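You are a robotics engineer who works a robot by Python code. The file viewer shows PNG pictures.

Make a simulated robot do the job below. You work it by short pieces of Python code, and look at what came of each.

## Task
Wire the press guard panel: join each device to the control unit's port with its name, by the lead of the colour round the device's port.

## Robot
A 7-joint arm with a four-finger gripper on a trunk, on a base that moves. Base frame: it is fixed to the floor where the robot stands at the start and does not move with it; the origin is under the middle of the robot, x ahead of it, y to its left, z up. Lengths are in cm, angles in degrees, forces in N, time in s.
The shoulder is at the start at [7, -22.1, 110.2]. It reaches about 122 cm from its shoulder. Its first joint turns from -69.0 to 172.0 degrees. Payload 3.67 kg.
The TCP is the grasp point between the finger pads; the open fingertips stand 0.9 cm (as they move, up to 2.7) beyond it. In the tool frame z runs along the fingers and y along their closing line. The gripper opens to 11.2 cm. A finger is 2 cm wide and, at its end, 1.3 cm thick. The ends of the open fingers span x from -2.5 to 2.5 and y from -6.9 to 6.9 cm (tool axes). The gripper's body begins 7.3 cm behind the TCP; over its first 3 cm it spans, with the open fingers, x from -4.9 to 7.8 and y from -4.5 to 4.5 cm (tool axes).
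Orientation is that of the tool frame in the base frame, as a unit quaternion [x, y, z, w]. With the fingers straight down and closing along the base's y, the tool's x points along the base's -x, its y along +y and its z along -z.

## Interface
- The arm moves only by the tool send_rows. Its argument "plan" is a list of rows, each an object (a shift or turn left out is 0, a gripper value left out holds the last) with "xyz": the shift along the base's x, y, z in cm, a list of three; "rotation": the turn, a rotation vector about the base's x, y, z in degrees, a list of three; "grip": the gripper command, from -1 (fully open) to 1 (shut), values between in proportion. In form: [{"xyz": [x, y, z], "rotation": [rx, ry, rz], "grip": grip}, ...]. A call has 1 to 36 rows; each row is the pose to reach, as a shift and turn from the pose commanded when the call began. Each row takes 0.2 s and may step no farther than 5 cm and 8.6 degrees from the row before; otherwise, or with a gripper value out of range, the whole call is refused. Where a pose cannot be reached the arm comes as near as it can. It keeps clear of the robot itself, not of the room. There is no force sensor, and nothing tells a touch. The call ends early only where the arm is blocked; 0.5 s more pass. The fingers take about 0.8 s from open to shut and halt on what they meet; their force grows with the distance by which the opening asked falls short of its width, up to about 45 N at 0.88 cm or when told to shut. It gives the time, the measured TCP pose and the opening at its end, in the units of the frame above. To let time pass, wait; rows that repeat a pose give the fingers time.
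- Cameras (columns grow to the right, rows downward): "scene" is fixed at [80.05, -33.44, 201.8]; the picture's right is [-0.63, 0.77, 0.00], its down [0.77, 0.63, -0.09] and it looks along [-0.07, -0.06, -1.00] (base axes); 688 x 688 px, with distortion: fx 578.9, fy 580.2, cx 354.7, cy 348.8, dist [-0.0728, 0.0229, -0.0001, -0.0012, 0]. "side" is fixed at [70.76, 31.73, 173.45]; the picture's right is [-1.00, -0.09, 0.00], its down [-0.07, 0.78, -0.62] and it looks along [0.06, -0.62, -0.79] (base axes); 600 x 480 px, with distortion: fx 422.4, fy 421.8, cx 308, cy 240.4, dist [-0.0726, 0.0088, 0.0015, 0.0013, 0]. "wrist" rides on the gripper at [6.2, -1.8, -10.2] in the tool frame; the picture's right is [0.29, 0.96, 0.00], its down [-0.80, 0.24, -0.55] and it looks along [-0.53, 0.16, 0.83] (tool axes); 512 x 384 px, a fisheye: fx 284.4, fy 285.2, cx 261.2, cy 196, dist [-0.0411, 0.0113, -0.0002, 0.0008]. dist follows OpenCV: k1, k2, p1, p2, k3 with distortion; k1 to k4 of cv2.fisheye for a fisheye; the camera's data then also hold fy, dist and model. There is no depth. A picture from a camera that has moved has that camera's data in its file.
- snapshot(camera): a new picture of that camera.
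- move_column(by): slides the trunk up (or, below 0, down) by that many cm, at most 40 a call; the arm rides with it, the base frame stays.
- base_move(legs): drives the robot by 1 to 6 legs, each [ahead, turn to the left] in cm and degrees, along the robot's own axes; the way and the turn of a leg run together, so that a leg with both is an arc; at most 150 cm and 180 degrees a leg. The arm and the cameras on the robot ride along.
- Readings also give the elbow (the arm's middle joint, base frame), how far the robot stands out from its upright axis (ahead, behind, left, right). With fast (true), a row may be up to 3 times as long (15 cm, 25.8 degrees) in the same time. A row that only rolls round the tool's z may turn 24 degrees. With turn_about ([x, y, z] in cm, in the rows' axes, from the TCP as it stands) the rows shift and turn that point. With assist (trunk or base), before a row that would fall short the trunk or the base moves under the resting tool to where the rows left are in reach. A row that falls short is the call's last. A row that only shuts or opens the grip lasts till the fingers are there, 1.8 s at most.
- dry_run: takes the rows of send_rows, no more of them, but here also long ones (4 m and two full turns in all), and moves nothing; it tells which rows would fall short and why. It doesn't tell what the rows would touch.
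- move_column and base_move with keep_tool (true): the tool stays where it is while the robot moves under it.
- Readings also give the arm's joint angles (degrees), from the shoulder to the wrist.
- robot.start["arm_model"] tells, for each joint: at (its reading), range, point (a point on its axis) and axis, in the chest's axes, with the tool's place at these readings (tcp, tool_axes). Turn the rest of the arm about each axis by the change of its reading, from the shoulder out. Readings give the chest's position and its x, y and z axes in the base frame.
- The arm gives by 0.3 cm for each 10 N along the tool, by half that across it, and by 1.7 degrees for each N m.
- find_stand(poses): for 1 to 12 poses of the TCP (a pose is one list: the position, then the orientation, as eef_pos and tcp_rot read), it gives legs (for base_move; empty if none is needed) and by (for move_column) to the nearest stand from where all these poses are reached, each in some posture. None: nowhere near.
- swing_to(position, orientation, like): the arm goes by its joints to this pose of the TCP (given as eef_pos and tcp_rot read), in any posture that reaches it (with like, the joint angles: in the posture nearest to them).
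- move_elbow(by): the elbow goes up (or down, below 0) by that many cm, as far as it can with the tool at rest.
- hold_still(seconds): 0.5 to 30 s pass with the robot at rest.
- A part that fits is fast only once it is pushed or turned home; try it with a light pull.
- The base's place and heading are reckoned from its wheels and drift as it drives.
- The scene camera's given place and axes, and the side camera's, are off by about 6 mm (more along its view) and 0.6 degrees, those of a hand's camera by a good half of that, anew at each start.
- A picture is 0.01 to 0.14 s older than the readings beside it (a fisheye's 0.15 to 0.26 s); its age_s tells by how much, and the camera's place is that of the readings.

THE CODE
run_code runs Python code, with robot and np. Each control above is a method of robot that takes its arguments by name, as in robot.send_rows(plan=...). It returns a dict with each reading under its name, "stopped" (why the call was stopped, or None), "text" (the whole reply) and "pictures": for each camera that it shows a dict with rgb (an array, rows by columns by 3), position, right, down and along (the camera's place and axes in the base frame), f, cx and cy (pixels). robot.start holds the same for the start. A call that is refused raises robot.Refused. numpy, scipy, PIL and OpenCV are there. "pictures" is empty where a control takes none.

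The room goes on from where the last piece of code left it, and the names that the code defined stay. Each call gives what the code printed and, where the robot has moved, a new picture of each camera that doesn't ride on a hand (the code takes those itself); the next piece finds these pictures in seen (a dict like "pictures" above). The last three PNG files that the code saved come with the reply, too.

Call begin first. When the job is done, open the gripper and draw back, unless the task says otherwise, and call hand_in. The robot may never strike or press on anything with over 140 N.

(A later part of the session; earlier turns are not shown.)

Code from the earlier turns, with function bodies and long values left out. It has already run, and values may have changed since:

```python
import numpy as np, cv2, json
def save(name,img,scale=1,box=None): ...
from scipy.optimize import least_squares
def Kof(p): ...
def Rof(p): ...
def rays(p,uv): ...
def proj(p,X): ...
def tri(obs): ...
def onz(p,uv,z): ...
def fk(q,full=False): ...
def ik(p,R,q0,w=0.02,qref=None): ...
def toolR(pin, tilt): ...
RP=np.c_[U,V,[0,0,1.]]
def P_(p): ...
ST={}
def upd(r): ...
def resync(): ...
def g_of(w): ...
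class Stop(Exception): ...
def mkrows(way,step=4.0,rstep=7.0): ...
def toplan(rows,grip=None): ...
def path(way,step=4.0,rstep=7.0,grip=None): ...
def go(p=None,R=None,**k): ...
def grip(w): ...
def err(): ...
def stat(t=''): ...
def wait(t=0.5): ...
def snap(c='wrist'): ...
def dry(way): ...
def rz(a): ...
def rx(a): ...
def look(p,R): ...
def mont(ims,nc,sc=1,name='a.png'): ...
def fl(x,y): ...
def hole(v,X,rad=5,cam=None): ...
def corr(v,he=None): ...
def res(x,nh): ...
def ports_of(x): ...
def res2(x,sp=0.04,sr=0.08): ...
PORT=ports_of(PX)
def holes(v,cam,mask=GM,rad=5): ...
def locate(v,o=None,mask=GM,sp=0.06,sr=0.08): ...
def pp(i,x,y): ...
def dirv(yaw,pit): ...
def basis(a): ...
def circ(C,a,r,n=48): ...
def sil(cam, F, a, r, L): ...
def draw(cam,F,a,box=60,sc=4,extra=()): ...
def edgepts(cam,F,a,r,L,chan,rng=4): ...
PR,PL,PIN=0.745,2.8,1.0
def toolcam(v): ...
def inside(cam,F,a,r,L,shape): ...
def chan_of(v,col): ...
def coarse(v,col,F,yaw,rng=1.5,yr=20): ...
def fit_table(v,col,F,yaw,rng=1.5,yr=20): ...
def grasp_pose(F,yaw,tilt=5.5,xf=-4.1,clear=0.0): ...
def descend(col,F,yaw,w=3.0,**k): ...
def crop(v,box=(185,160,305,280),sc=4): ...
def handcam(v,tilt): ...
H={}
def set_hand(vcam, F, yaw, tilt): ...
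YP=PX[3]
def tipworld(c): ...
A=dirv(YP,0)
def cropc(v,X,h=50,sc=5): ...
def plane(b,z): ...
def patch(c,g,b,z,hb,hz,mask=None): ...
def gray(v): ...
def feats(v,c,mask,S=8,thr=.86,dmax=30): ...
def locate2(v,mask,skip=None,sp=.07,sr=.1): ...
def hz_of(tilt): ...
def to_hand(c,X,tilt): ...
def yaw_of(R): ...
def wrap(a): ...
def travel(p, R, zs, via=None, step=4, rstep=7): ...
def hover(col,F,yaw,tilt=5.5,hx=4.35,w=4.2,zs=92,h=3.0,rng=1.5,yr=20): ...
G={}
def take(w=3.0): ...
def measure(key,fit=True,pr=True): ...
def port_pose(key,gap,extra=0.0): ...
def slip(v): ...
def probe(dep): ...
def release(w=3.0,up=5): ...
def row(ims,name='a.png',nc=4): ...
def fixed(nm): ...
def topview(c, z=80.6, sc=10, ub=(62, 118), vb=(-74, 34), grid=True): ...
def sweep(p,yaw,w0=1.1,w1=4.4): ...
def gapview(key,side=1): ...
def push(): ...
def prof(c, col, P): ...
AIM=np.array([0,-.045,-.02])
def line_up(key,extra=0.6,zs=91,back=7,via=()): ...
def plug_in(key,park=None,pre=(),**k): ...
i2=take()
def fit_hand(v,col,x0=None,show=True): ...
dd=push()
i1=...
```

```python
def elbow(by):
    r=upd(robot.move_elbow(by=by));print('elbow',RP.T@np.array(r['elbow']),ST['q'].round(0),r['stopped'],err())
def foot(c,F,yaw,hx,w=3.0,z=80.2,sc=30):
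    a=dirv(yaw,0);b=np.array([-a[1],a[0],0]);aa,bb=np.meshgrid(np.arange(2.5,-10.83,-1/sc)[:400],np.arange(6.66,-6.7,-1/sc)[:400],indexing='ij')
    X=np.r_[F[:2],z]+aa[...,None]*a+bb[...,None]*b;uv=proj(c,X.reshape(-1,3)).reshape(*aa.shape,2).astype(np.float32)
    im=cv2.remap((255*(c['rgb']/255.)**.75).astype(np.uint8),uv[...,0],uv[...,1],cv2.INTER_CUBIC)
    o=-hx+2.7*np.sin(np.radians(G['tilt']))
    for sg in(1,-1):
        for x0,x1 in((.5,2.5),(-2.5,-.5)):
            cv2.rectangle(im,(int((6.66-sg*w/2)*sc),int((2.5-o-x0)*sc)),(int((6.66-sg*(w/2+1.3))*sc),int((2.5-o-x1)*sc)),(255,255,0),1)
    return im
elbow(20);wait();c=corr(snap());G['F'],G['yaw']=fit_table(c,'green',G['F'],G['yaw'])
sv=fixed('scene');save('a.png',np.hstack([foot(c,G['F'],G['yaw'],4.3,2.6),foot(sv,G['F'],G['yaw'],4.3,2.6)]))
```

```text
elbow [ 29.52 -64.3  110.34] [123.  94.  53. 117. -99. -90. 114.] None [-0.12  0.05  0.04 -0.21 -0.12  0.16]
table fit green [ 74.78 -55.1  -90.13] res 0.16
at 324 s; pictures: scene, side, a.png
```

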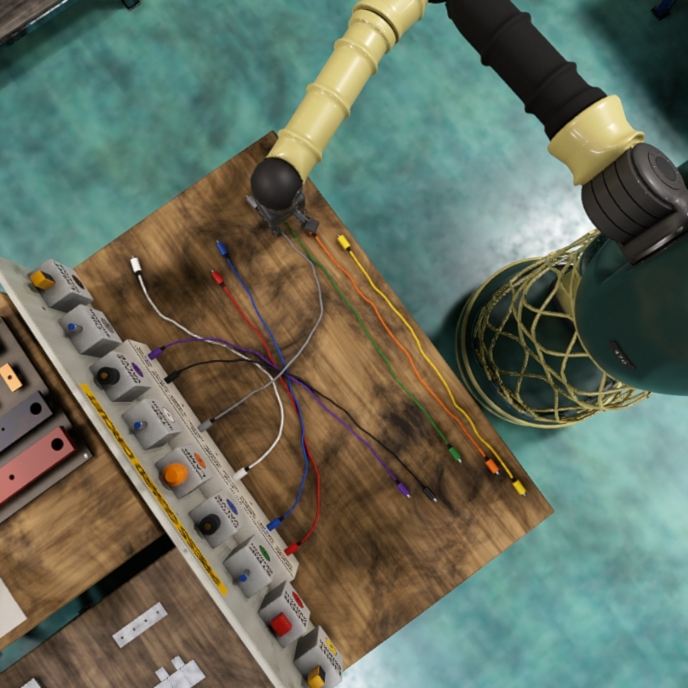

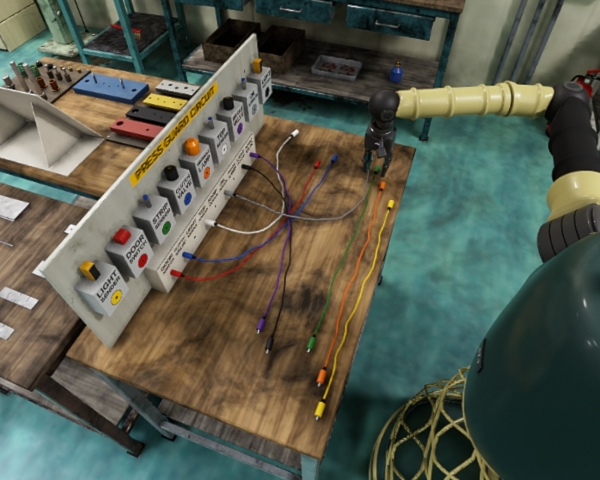

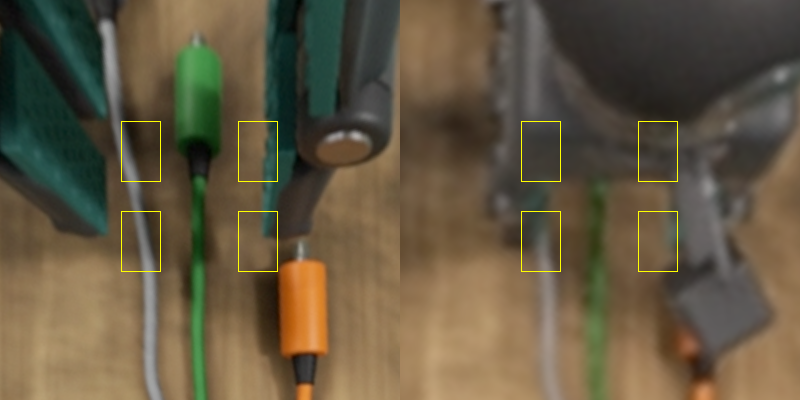

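```python
def hover(col,F,yaw,tilt=5.5,hx=4.3,w=4.6,zs=92,h=3.2,rng=1.5,yr=20,wf=3.0):
    G.clear();G.update(col=col,tilt=tilt,hx=hx);t=np.radians(tilt);G['zt']=79.97+2.5*np.sin(t)+2.7*np.cos(t)
    a=dirv(yaw,0);p=np.r_[(np.array([F[0],F[1],0])-a*hx)[:2],G['zt']+h]
    grip(w);travel(p,toolR(a,tilt),zs);wait()
    c=corr(snap());G['F'],G['yaw']=fit_table(c,col,F,yaw,rng,yr);G['c']=c
    return np.hstack([foot(c,G['F'],G['yaw'],hx,wf),draw(c,G['F'],dirv(G['yaw'],0),50,4)])
i1=hover('grey',(78.2,-59.8),-88,tilt=3,hx=4.0,zs=86.5,wf=2.4);save('a.png',i1);stat()
```

```text
table fit grey [ 78.18 -60.24 -84.02] res 0.29
 p [ 78.11 -55.65  86.06] err [0.05 0.15 0.06 0.04 0.17 0.19] w 4.56 q [124.  92.  53. 108. -95. -88. 105.]
at 327 s; pictures: scene, side, a.png
```

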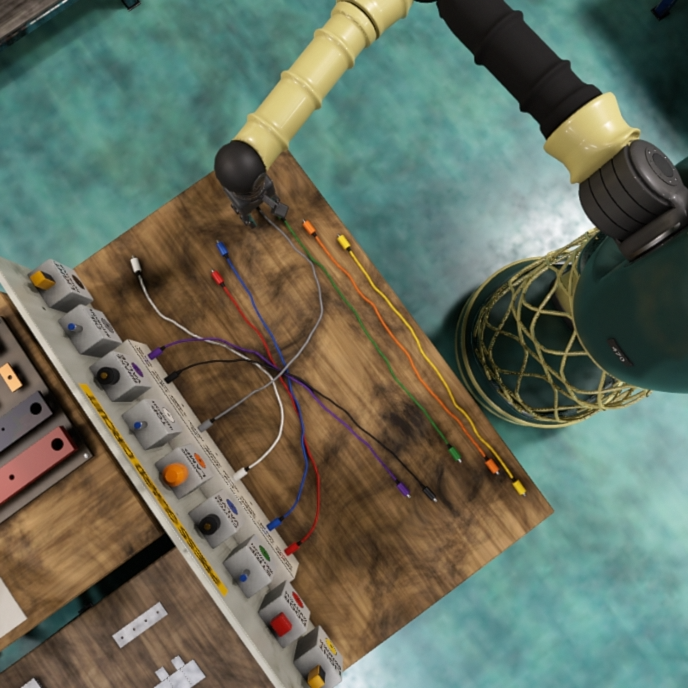

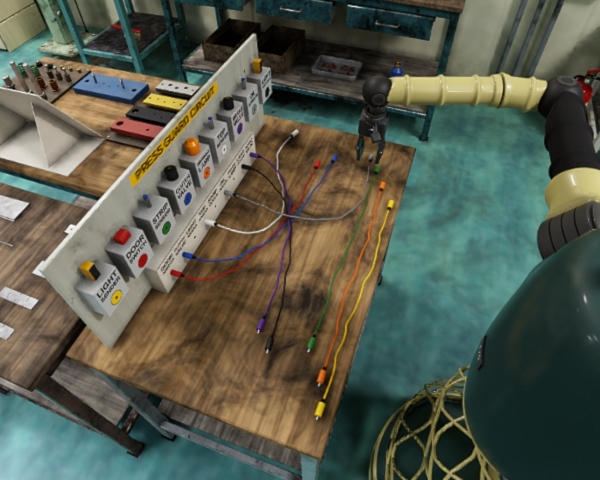

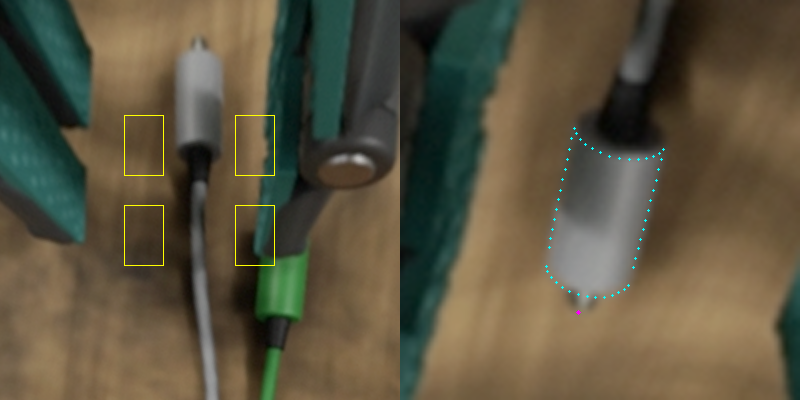

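```python
def carry(F,yaw,way,hx=1.3,w=2.6,lift=2.0,wo=2.8):
    # grip a lying plug by its middle, move it along way=[(F,yaw[,lift]),...] and lay it down
    z=79.97+2.7+.12
    def pose(F,yaw,h):a=dirv(yaw,0);return np.r_[(np.r_[F[:2],0]-a*hx-np.array([-a[1],a[0],0])*.15)[:2],z+h],toolR(a,0)
    grip(w);p,R=pose(F,yaw,3.2);travel(p,R,max(ST['cp'][2],p[2]));go(*pose(F,yaw,0),step=1.2);wait();e=err()[2]
    if e>.3:go(p,R);raise Stop('fingers stand on something %.2f'%e)
    grip(1.85);wd=grip(0);print(' carry width',wd)
    path([pose(F,yaw,lift)]+[pose(q[0],q[1],q[2] if len(q)>2 else lift) for q in way],step=2.5,rstep=6)
    go(*pose(way[-1][0],way[-1][1],.08),step=1);grip(wo);go(ST['cp']+[0,0,3.2],step=1.5)
carry(G['F'],G['yaw'],[((83.0,-59.5),-80)])
i1=hover('grey',(83,-59.5),-80,tilt=3,hx=4.0,zs=86);save('a.png',i1)
```

```text
carry width 1.47
table fit grey [ 83.18 -59.38 -69.56] res 0.33
at 342 s; pictures: scene, side, a.png
```

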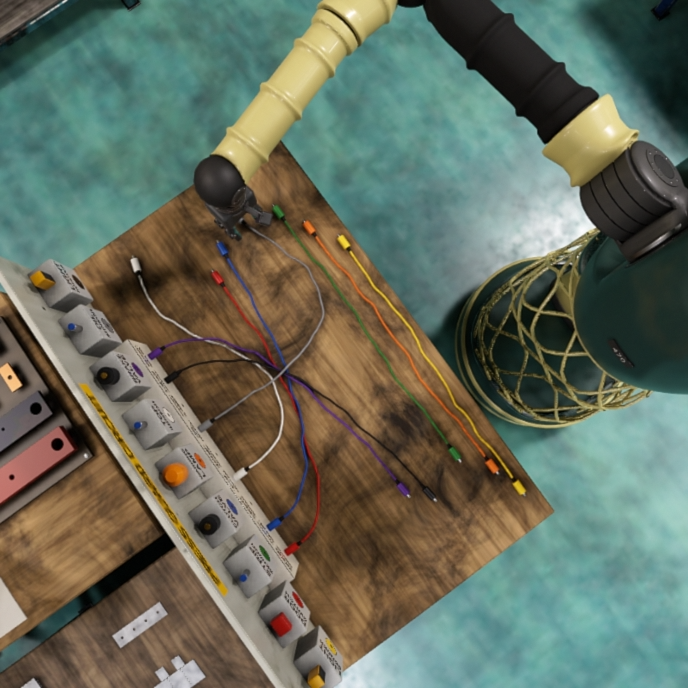

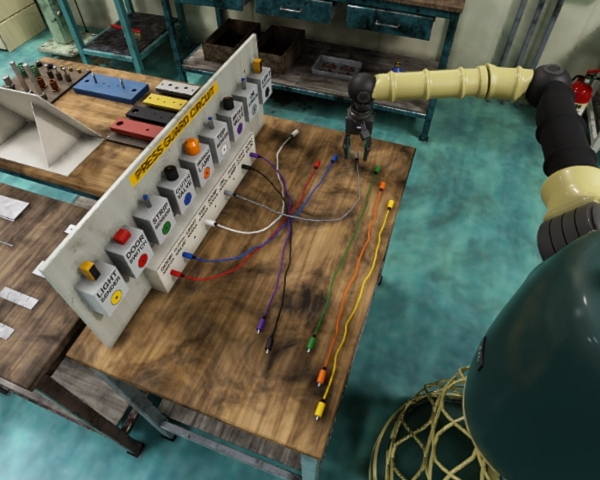

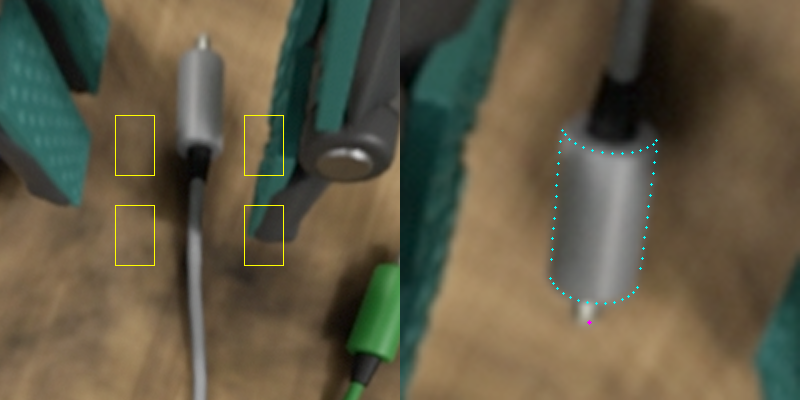

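```python
def line_dev(key,extra=0.4,via=(),back=16):
    p,R=port_pose(key,2.5,extra);zs=p[2]+2.5
    way=[(np.array(q_[0],float),toolR(dirv(q_[1],0),H['tilt'])) for q_ in via]
    way+=[(p-A*(back-2.5)+[0,0,2.5],R)];path(way,step=3,rstep=6);wait()
    vb=snap();im=fit_hand(vb,H['col']);G['vref']=vb;G['xref']=H['x'].copy()
    p,R=port_pose(key,2.5,extra);path([(p-A*3+[0,0,2],R),(p,R)],step=2);tg=AIM+[-1.0,0,0]
    d,a,_=measure(key,fit=False);print('  slip',slip(ST['v']));go(ST['cp']-rz(YP)@(d-tg),step=1)
    for i in range(3):
        d,a,_=measure(key,fit=False)
        if np.abs((d-tg)[1:]).max()<0.04 or i==2:break
        go(ST['cp']-rz(YP)@(d-tg)*[.5,.7,.7])
    G['p0']=ST['cp']-rz(YP)@((d-AIM)*[1,.7,.7]);G['key']=key;G['vref']=ST['v'];G['e0']=err()
    return np.hstack([cv2.resize(im,(400,400)),draw(handcam(ST['v'],H['tilt']),H['x'][:3],dirv(*H['x'][3:]),40,5)])
i2=take();i3=line_dev(('d','grey'),via=[((86,-56,92),-50)]);row([i2,i3]);save('b.png',ST['v']['rgb'],1.5)
```

```text
table fit grey [ 83.21 -59.38 -71.25] res 0.17
 in hand frame [ 4.15  0.03 -2.87] dyaw -1.7
table fit grey [ 83.1  -59.44 -71.17] res 0.22
 touch err 0.25 height over touch 0.08
 prior [ 3.95  0.18 -2.23  0.    0.  ]
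 width 1.51 1.51
hand fit [ 4.11  0.08 -2.23 -0.38 -0.26] res 0.4
hand fit [ 4.    0.1  -2.23 -1.28 -0.16] res 0.23
  n 24 res 0.07 tip [-2.36  0.07  0.03] axis [-0.4  0.4] err [ 0.08  0.26  0.03 -0.16 -0.08  0.21] w 1.51
  slip (np.float64(0.1400000000000008), np.float64(0.6923013801536069))
  n 37 res 0.08 tip [-1.02 -0.    0.09] axis [-0.3  0.3] err [ 0.07  0.11  0.18 -0.18  0.03  0.1 ] w 1.51
  n 37 res 0.07 tip [-1.08 -0.03  0.01] axis [-0.3  0.2] err [-0.15  0.06 -0.07 -0.18  0.03  0.1 ] w 1.51
at 359 s; pictures: scene, side, a.png, b.png
```

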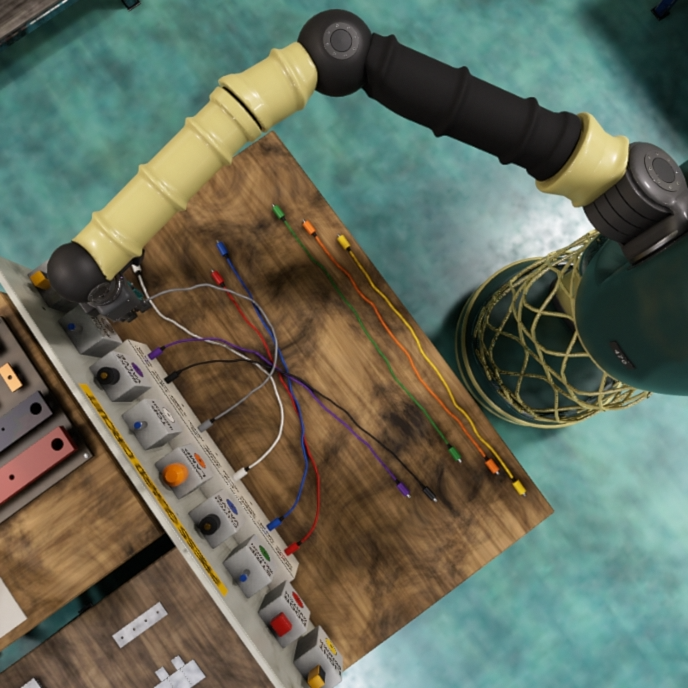

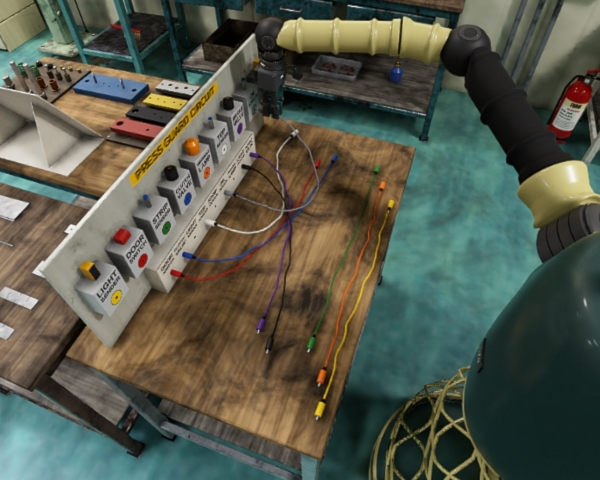

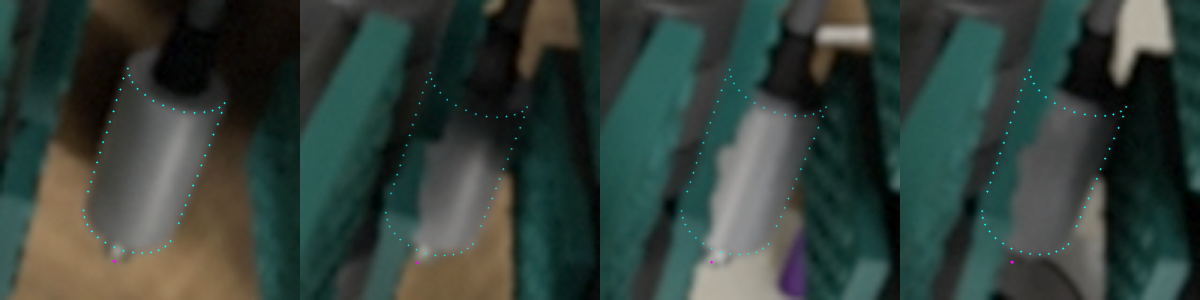

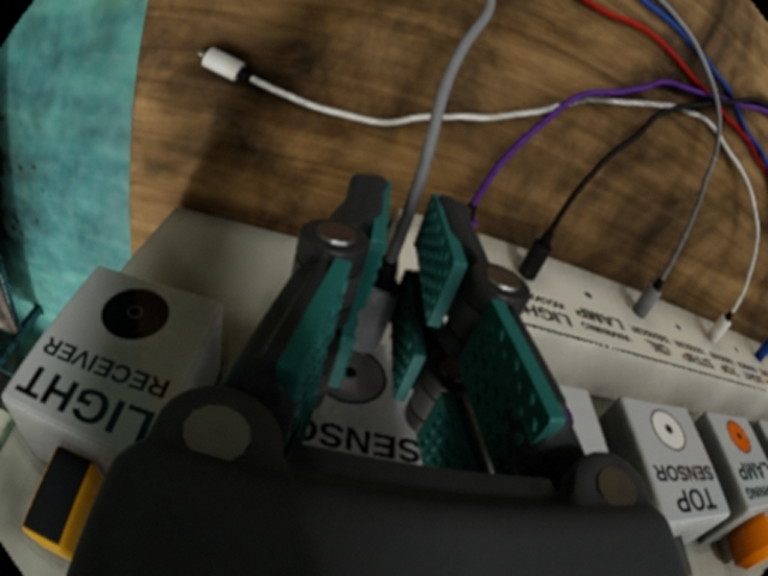

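```python
def holecheck(key):
    c=ST['c'];u=proj(c,PORT[key])[0];h=hole(ST['v'],PORT[key],3,c);print(' hole off px',None if h is None else h-u)
    im=cv2.resize(crop(ST['v'],(215,222,255,262),1),(400,400),interpolation=cv2.INTER_CUBIC)
    for X in list(circ(PORT[key],A,.3,12))+list(circ(PORT[key],A,1.5,24)):cv2.circle(im,tuple(((proj(c,X)[0]-[215,222]+.5)*10).astype(int).tolist()),2,(0,255,255),-1)
    return im,(None if h is None else h-u)
i1,off=holecheck(('d','grey'))
if off is not None and np.abs(off).max()<1.5:
    dd=push()
    if dd>.88:i2=release(up=4.5);row([i1,i2])
else: save('a.png',i1)
```

```text
hole off px [0.8  0.09]
  cmd 0.50 depth 0.28 slip -0.08(0.88) lat [-0.04 -0.05] err [-0.1   0.24  0.03  0.03  0.17  0.33] w 1.51 n 33
  cmd 1.15 depth 0.77 slip -0.08(0.88) lat [-0.05 -0.06] err [-0.23  0.19  0.13  0.11  0.42  0.34] w 1.49 n 27
  cmd 1.38 depth 0.90 slip -0.08(0.87) lat [-0.05 -0.06] err [-0.34  0.05  0.04 -0.13  0.5   0.21] w 1.49 n 25
  cmd 1.51 depth 0.90 slip -0.08(0.87) lat [-0.05 -0.06] err [-0.46  0.05  0.05 -0.03  0.63  0.22] w 1.49 n 25
  HOME
at 367 s; pictures: scene, side, a.png
```

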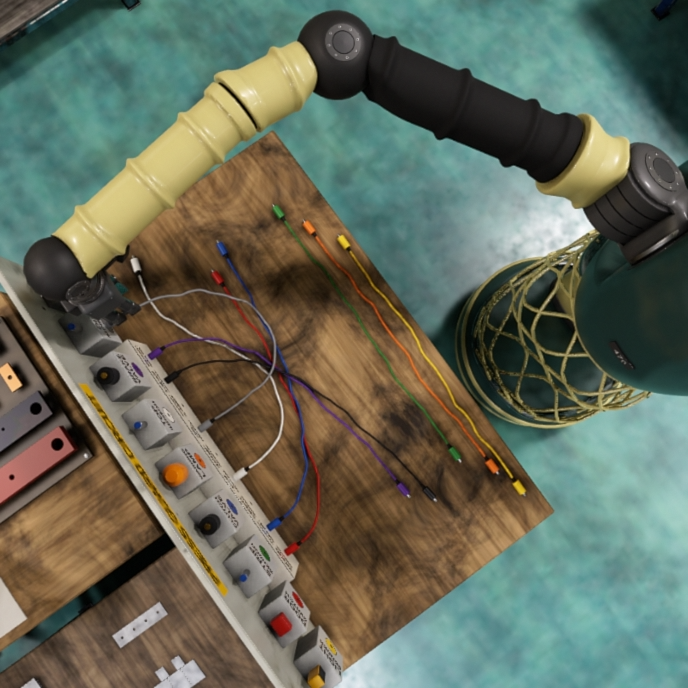

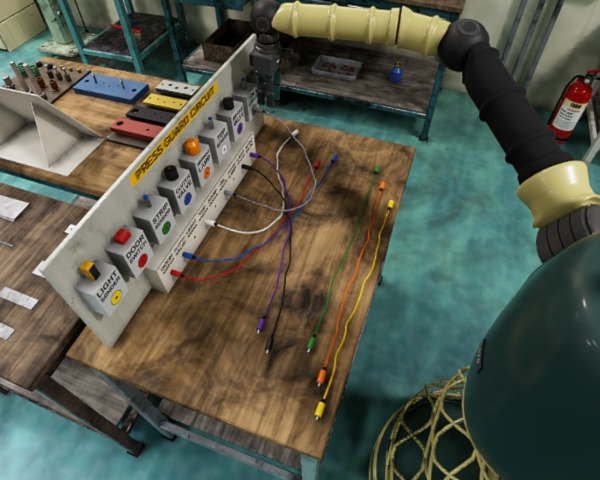

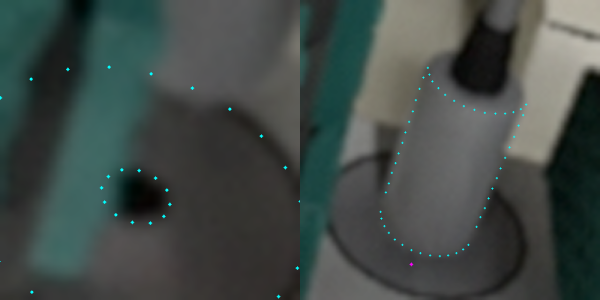

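```python
go((97,-52,106),step=3)
i1=hover('green',(74.78,-55.1),-90,zs=100,wf=2.5);i2=take(2.5);row([i1,i2],'b.png')
plug_in(('c','green'),via=[((80,-40,92),-60)],zs=92)
```

```text
table fit green [ 74.64 -55.15 -90.  ] res 0.14
table fit green [ 74.8  -55.01 -89.39] res 0.14
 in hand frame [ 4.36  0.28 -2.91] dyaw 0.6
table fit green [ 74.81 -55.07 -89.26] res 0.13
 touch err 0.19 height over touch 0.02
 prior [ 4.39  0.13 -2.33  0.    0.  ]
 width 1.51 1.51
hand fit [ 4.51  0.1  -2.33 -0.25 -0.03] res 0.08
hand fit [ 4.49  0.06 -2.33 -1.75 -0.06] res 0.11
  n 22 res 0.11 tip [-2.41 -0.02  0.09] axis [-1.7  0.6] err [ 0.05  0.11  0.09  0.08 -0.01 -0.1 ] w 1.51
hand fit [ 4.48  0.07 -2.33 -1.29 -0.05] res 0.1
  n 27 res 0.1 tip [-1.08 -0.03 -0.01] axis [-1.2  0.7] err [ 0.02  0.15  0.1   0.08 -0.01 -0.1 ] w 1.51
  cmd 0.50 depth 0.41 slip 0.02(0.99) lat [-0.05  0.01] err [ 0.03  0.15  0.13 -0.05  0.09 -0.1 ] w 1.51 n 41
  cmd 1.15 depth 0.92 slip 0.00(0.99) lat [-0.07  0.  ] err [-0.26  0.04 -0.04 -0.05  0.09 -0.1 ] w 1.51 n 39
  cmd 1.23 depth 0.97 slip 0.00(0.99) lat [-0.07  0.  ] err [-0.29  0.03 -0.04 -0.05  0.09 -0.1 ] w 1.51 n 40
  cmd 1.36 depth 0.98 slip 0.00(0.98) lat [-0.08 -0.  ] err [-0.28  0.02  0.25  0.12  0.57 -0.1 ] w 1.51 n 40
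  cmd 1.49 depth 0.98 slip 0.00(0.99) lat [-0.08 -0.01] err [-0.4   0.02  0.25  0.11  0.68 -0.21] w 1.51 n 41
  HOME
at 397 s; pictures: scene, side, b.png, a.png
```

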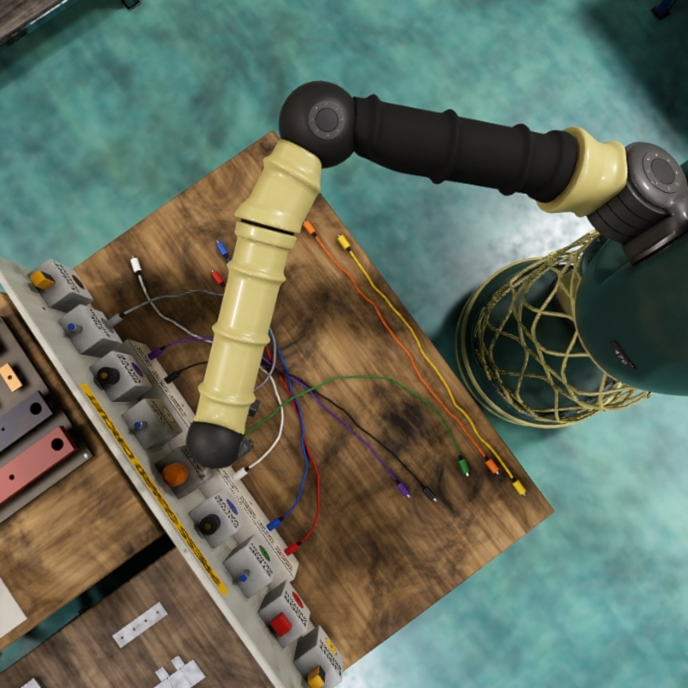

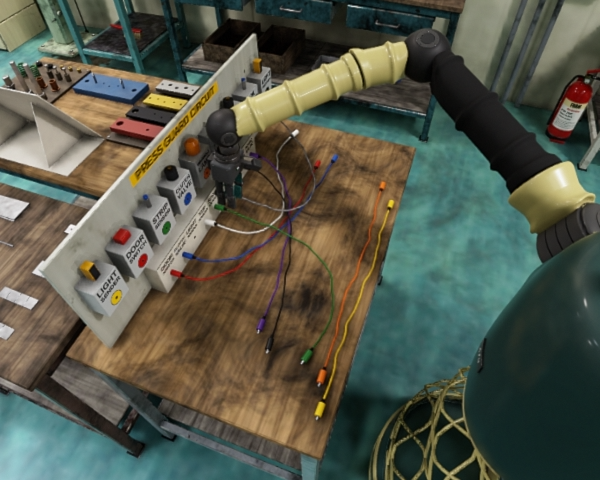

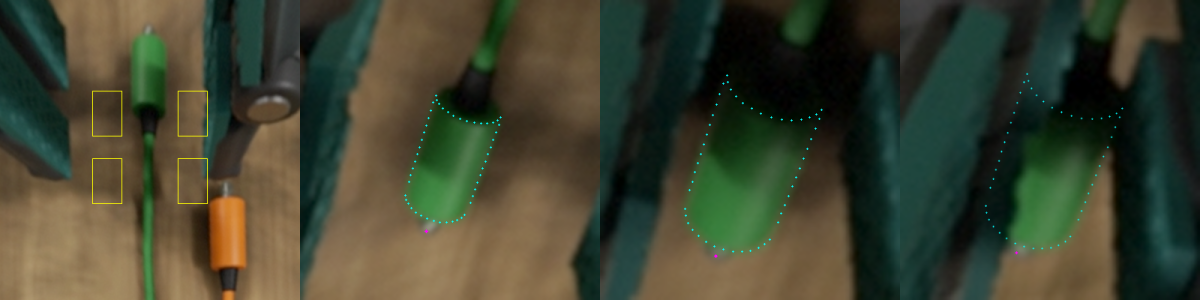

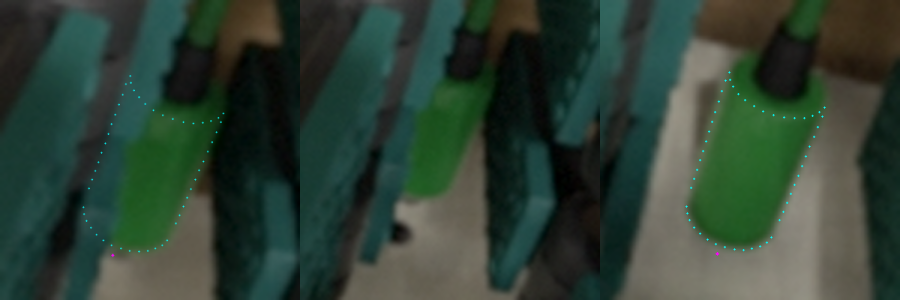

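```python
go((100,-20,95),step=3)
i1=hover('orange',(71.37,-48.46),-91,zs=95,wf=2.8);i2=take(2.8);row([i1,i2],'b.png')
plug_in(('c','orange'),via=[((80,-40,93),-60)],zs=93)
```

```text
table fit orange [ 71.4  -48.38 -89.01] res 0.22
table fit orange [ 71.41 -48.44 -89.21] res 0.21
 in hand frame [ 4.49  0.17 -2.98] dyaw -0.2
table fit orange [ 71.25 -48.45 -88.79] res 0.2
 touch err 0.3 height over touch 0.13
 prior [ 4.27  0.09 -2.33  0.    0.  ]
 width 1.52 1.52
hand fit [ 4.41  0.14 -2.33  0.75  0.09] res 0.18
hand fit [ 4.41  0.09 -2.33 -0.28 -0.06] res 0.13
  n 24 res 0.05 tip [-2.48  0.03  0.06] axis [-0.6  0.8] err [ 0.1   0.03 -0.03  0.13 -0.24  0.03] w 1.52
hand fit [ 4.46  0.07 -2.33 -1.1  -0.28] res 0.26
  n 33 res 0.07 tip [-0.88 -0.08  0.01] axis [-1.5  0.5] err [ 0.05  0.08  0.04  0.13 -0.24  0.03] w 1.52
  cmd 0.50 depth 0.31 slip 0.00(1.00) lat [-0.08 -0.04] err [ 0.02  0.14 -0.02  0.22 -0.    0.04] w 1.52 n 37
  cmd 1.15 depth 0.83 slip 0.00(1.00) lat [-0.09 -0.04] err [-0.25  0.05  0.03  0.04  0.44  0.15] w 1.52 n 41
  cmd 1.32 depth 1.00 slip 0.00(1.00) lat [-0.09 -0.04] err [-0.2   0.   -0.01  0.04  0.44  0.15] w 1.52 n 38
  cmd 1.45 depth 1.03 slip 0.00(1.00) lat [-0.09 -0.04] err [-0.3  -0.01  0.01  0.    0.67  0.27] w 1.52 n 39
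  cmd 1.58 depth 1.03 slip 0.00(1.00) lat [-0.09 -0.04] err [-0.43 -0.    0.01  0.02  0.56  0.27] w 1.52 n 39
  HOME
at 427 s; pictures: scene, side, b.png, a.png
```

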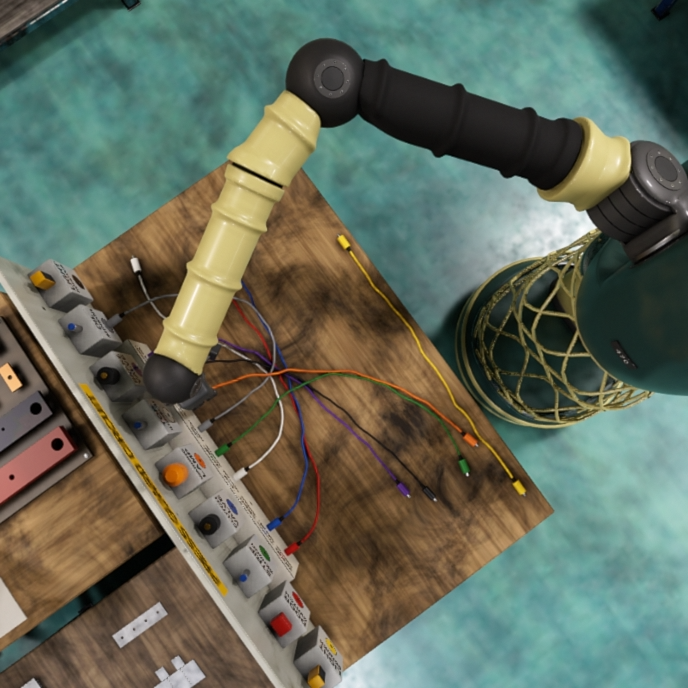

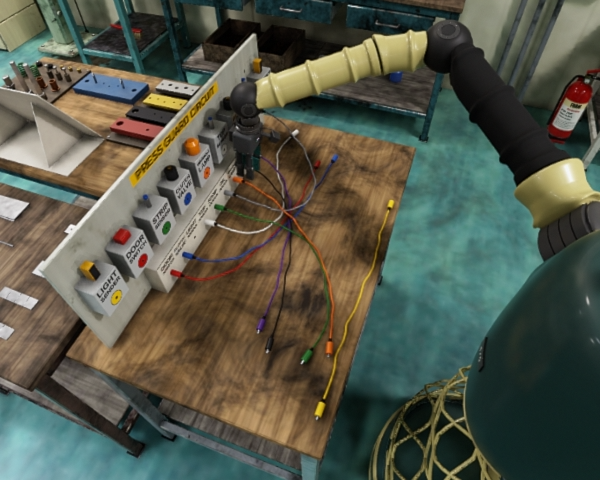

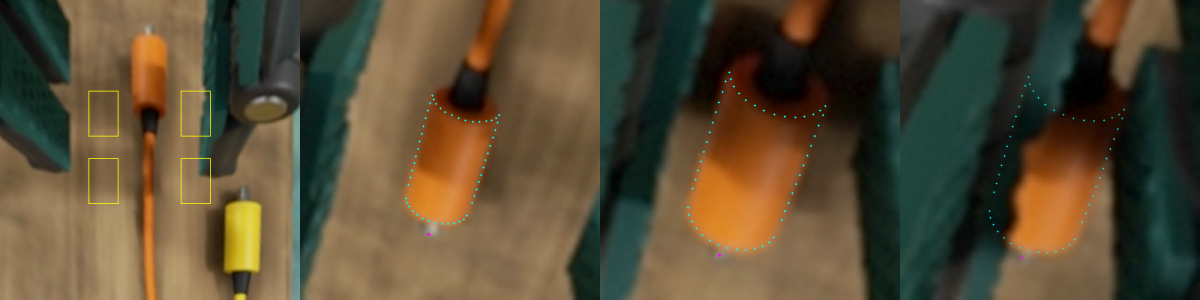

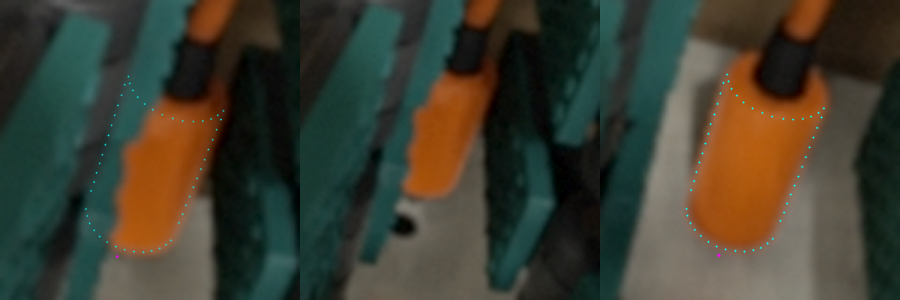

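```python
go((100,-28,95),step=3)
i1=hover('yellow',(67.22,-41.56),-91,zs=95,wf=3);stat();i2=take(3);row([i1,i2],'b.png')
path([((72,-36,96),toolR(dirv(-80,0),5.5)),((88,-27,102),toolR(dirv(-50,0),5.5)),((100,-15,99),toolR(dirv(-20,0),5.5))],step=3,rstep=6)
plug_in(('c','yellow'),zs=93,park=(88,-40,108))
```

```text
table fit yellow [ 67.21 -41.56 -90.48] res 0.24
 p [ 67.41 -37.1   86.17] err [ 0.12  0.16  0.07 -0.07  0.05 -0.01] w 4.54 q [ 139.   95.   36.  135. -100.  -94.  133.]
table fit yellow [ 67.19 -41.68 -90.45] res 0.17
 in hand frame [ 4.59  0.16 -3.04] dyaw 0.0
table fit yellow [ 67.17 -41.54 -90.41] res 0.18
 touch err 0.29 height over touch 0.12
 prior [ 4.12  0.12 -2.33  0.    0.  ]
 width 1.49 1.49
hand fit [ 4.28  0.11 -2.33 -0.44 -0.  ] res 0.1
hand fit [ 4.28  0.06 -2.33 -2.28 -0.01] res 0.13
  n 18 res 0.05 tip [-2.45 -0.    0.07] axis [-1.7  0.4] err [ 0.12  0.11  0.05 -0.4  -0.08  0.21] w 1.49
hand fit [ 4.29  0.06 -2.33 -1.91 -0.11] res 0.13
  n 21 res 0.05 tip [-1.   -0.04 -0.  ] axis [-1.4  0.4] err [ 0.13  0.18 -0.07 -0.4  -0.08  0.21] w 1.49
  cmd 0.50 depth 0.33 slip 0.00(1.00) lat [-0.09 -0.04] err [-0.1  -0.05  0.17  0.16  0.11  0.13] w 1.49 n 23
  cmd 1.15 depth 0.86 slip 0.00(1.00) lat [-0.1  -0.05] err [-0.19 -0.12 -0.05  0.04  0.21  0.01] w 1.49 n 26
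  cmd 1.29 depth 0.96 slip 0.00(1.00) lat [-0.1  -0.05] err [-0.18  0.07  0.04 -0.08  0.2   0.  ] w 1.49 n 25
  cmd 1.42 depth 1.00 slip 0.00(1.00) lat [-0.1  -0.04] err [-0.26  0.06  0.06  0.03  0.33 -0.11] w 1.49 n 27
  cmd 1.55 depth 1.00 slip 0.00(1.00) lat [-0.1  -0.05] err [-0.39  0.06  0.08 -0.01  0.55  0.01] w 1.49 n 27
  HOME
at 459 s; pictures: scene, side, b.png, a.png
```

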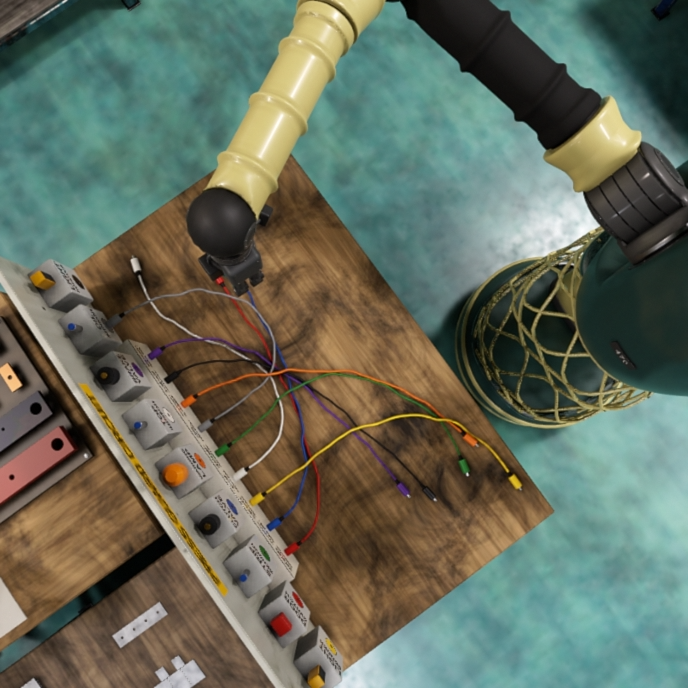

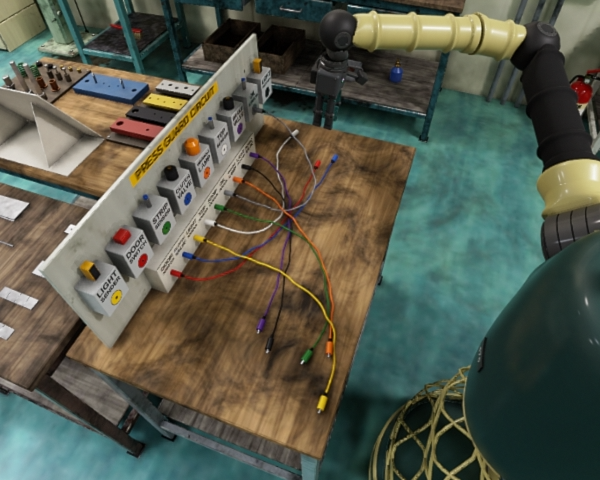

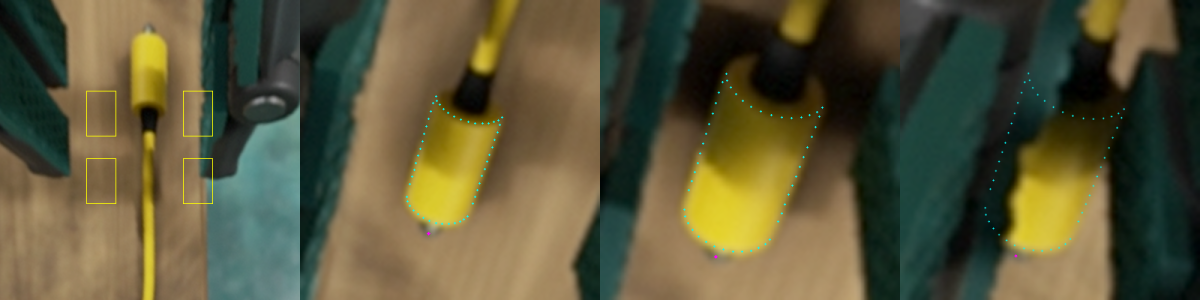

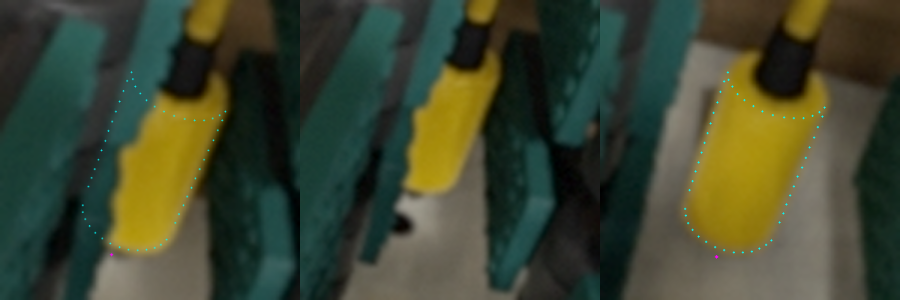

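```python
AIM=np.array([0,-.07,-.03])
def plan(name='b.png',cam='scene',**k):
    c=fixed(cam);save(name,topview(c,**k));return c
c=plan(sc=13)
```

```text
at 459 s; pictures: b.png
```

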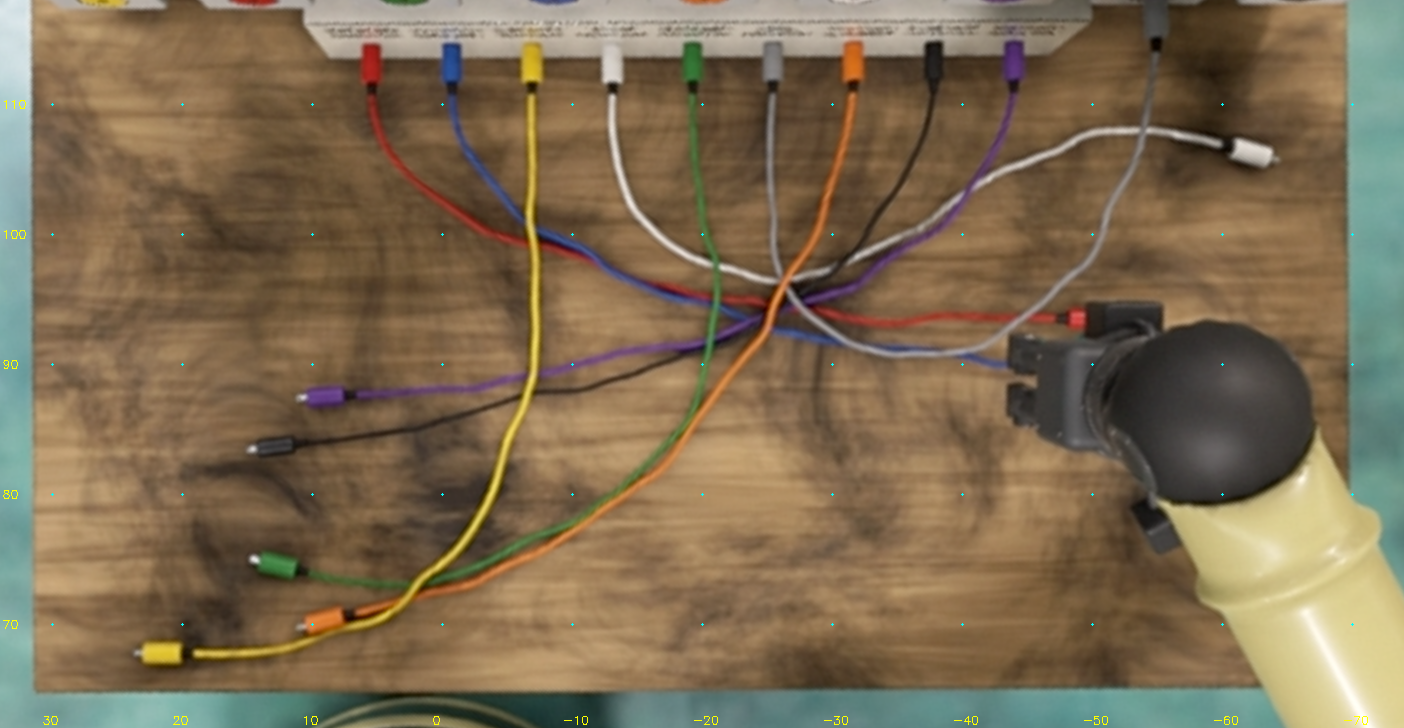

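```python
def dev_in(key,pre=(),**k):
    i3=line_dev(key,**k);i4,off=holecheck(key);row(list(pre)+[i3,i4])
    if ST['c']['n']<6 or (off is not None and np.abs(off-[.5,0]).max()>1.8):raise Stop('check line-up')
    dd=push()
    if dd>.85:
        i5=release(up=4.5);row(list(pre)+[i3,i4,i5]);go(ST['cp']+[-8,0,2],step=3)
    return dd
path([((84,-5,100),toolR(dirv(45,0),3))])
i1=hover('yellow',(67.8,23),90,tilt=3,hx=3.9,zs=94);stat();i2=take();row([i1,i2],'b.png')
dev_in(('d','yellow'),via=[((70,20,96),85),((82,22,102),45)])
```

```text
table fit yellow [67.67 22.99 89.01] res 0.24
 p [67.82 19.23 85.98] err [ 0.02  0.13 -0.02  0.12 -0.09  0.07] w 4.56 q [110.  17.  65. 129. -87. -61.  17.]
table fit yellow [67.67 22.97 89.23] res 0.25
 in hand frame [ 3.68  0.32 -2.88] dyaw 0.2
table fit yellow [67.72 22.83 89.29] res 0.24
 touch err 0.23 height over touch 0.06
 prior [ 3.8   0.13 -2.23  0.    0.  ]
 width 1.48 1.48
hand fit [ 3.91  0.1  -2.23 -0.54  0.04] res 0.12
hand fit [ 3.91  0.13 -2.23 -0.06  0.  ] res 0.21
  n 21 res 0.08 tip [-2.43  0.2   0.1 ] axis [0.1 0.5] err [ 0.1   0.09  0.17 -0.02 -0.18  0.25] w 1.49
  slip (np.float64(6.661338147750939e-16), np.float64(0.9949572588688299))
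  n 25 res 0.1 tip [-1.01 -0.1  -0.01] axis [0.1 0.5] err [-0.05  0.19  0.13 -0.02 -0.18  0.25] w 1.49
 hole off px [-0.24 -0.17]
  cmd 0.50 depth 0.34 slip 0.00(1.00) lat [-0.02 -0.02] err [-0.1   0.16  0.02  0.05  0.17  0.37] w 1.51 n 22
  cmd 1.15 depth 0.91 slip 0.00(1.00) lat [-0.05 -0.06] err [-0.12  0.26  0.12 -0.08  0.27  0.48] w 1.49 n 19
  cmd 1.24 depth 0.91 slip 0.00(1.00) lat [-0.05 -0.06] err [-0.21  0.26  0.12 -0.08  0.27  0.48] w 1.49 n 19
  cmd 1.37 depth 1.00 slip 0.00(1.00) lat [-0.04 -0.06] err [-0.21  0.21  0.15  0.04  0.29  0.25] w 1.49 n 19
  cmd 1.50 depth 1.02 slip 0.00(1.00) lat [-0.05 -0.06] err [-0.33  0.21  0.16 -0.11  0.5   0.25] w 1.49 n 19
  HOME
at 490 s; pictures: scene, side, b.png, a.png
```

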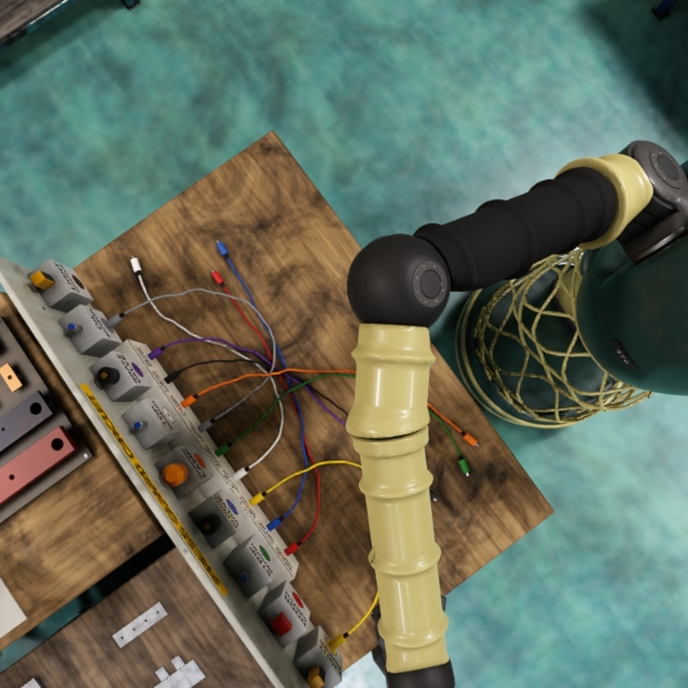

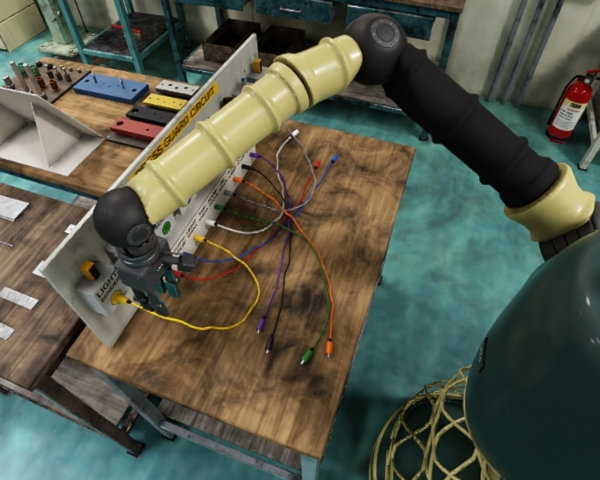

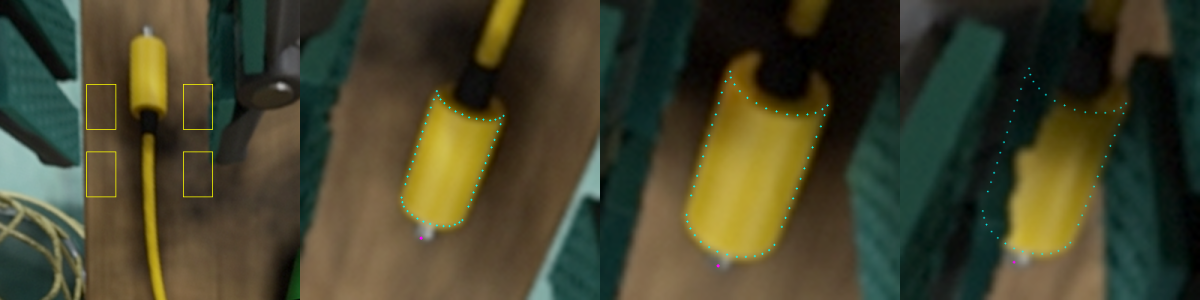

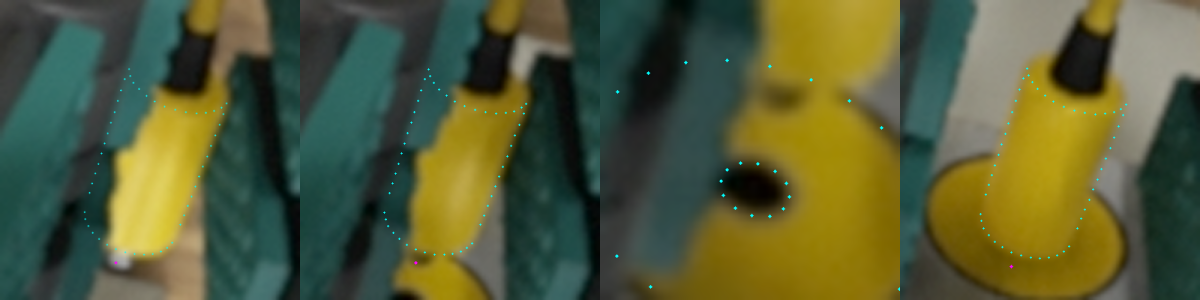

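```python
path([((82,12,104),toolR(dirv(50,0),3))])
i1=hover('orange',(69.9,10.3),103,tilt=3,hx=3.9,zs=94,wf=2.5);save('a.png',i1);stat()
```

```text
table fit orange [ 69.74  10.53 104.5 ] res 0.26
 p [70.87  6.58 86.02] err [ 0.09  0.08  0.02  0.16  0.   -0.08] w 4.63 q [109.  35.  63. 134. -89. -65.  -8.]
at 496 s; pictures: scene, side, a.png
```

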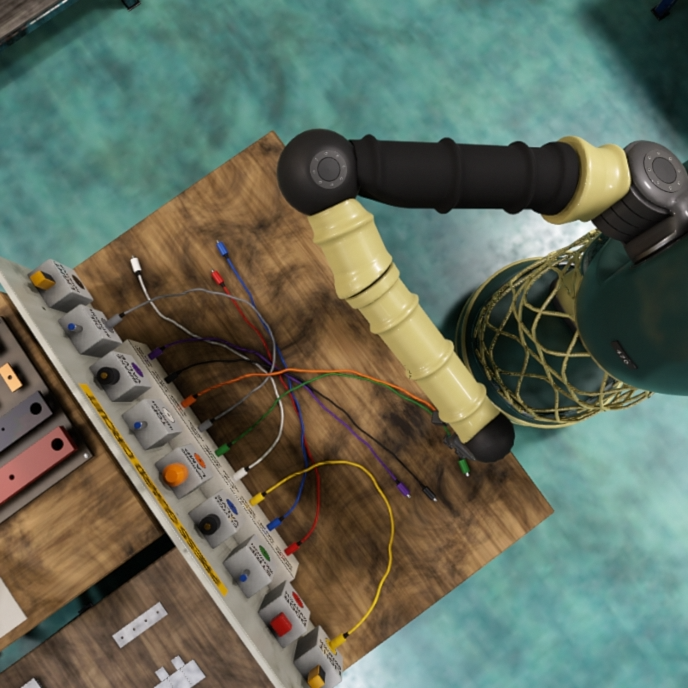

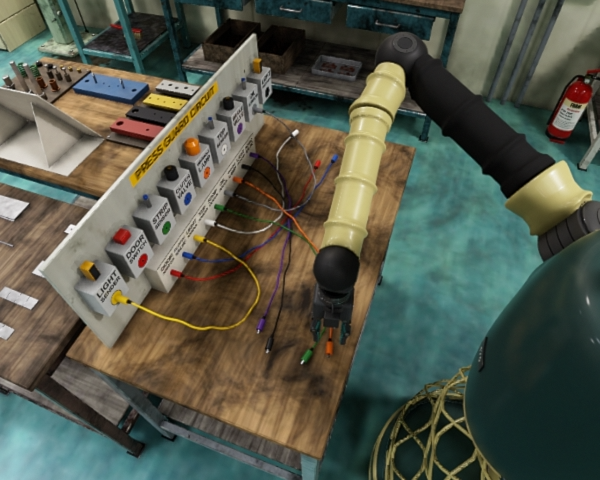

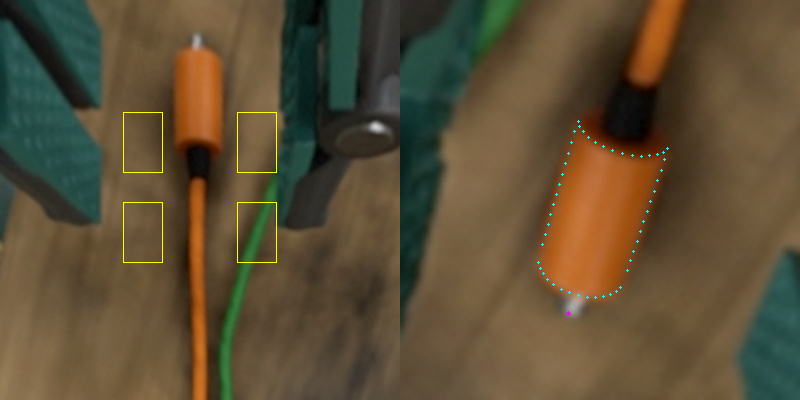

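```python
carry(G['F'],G['yaw'],[((80,8.5),75)],w=2.4,lift=3)
i1=hover('orange',(80,8.5),75,tilt=3,hx=3.9,zs=86);save('a.png',i1)
```

```text
carry width 1.45
table fit orange [80.19  8.35 74.22] res 0.34
at 506 s; pictures: scene, side, a.png
```

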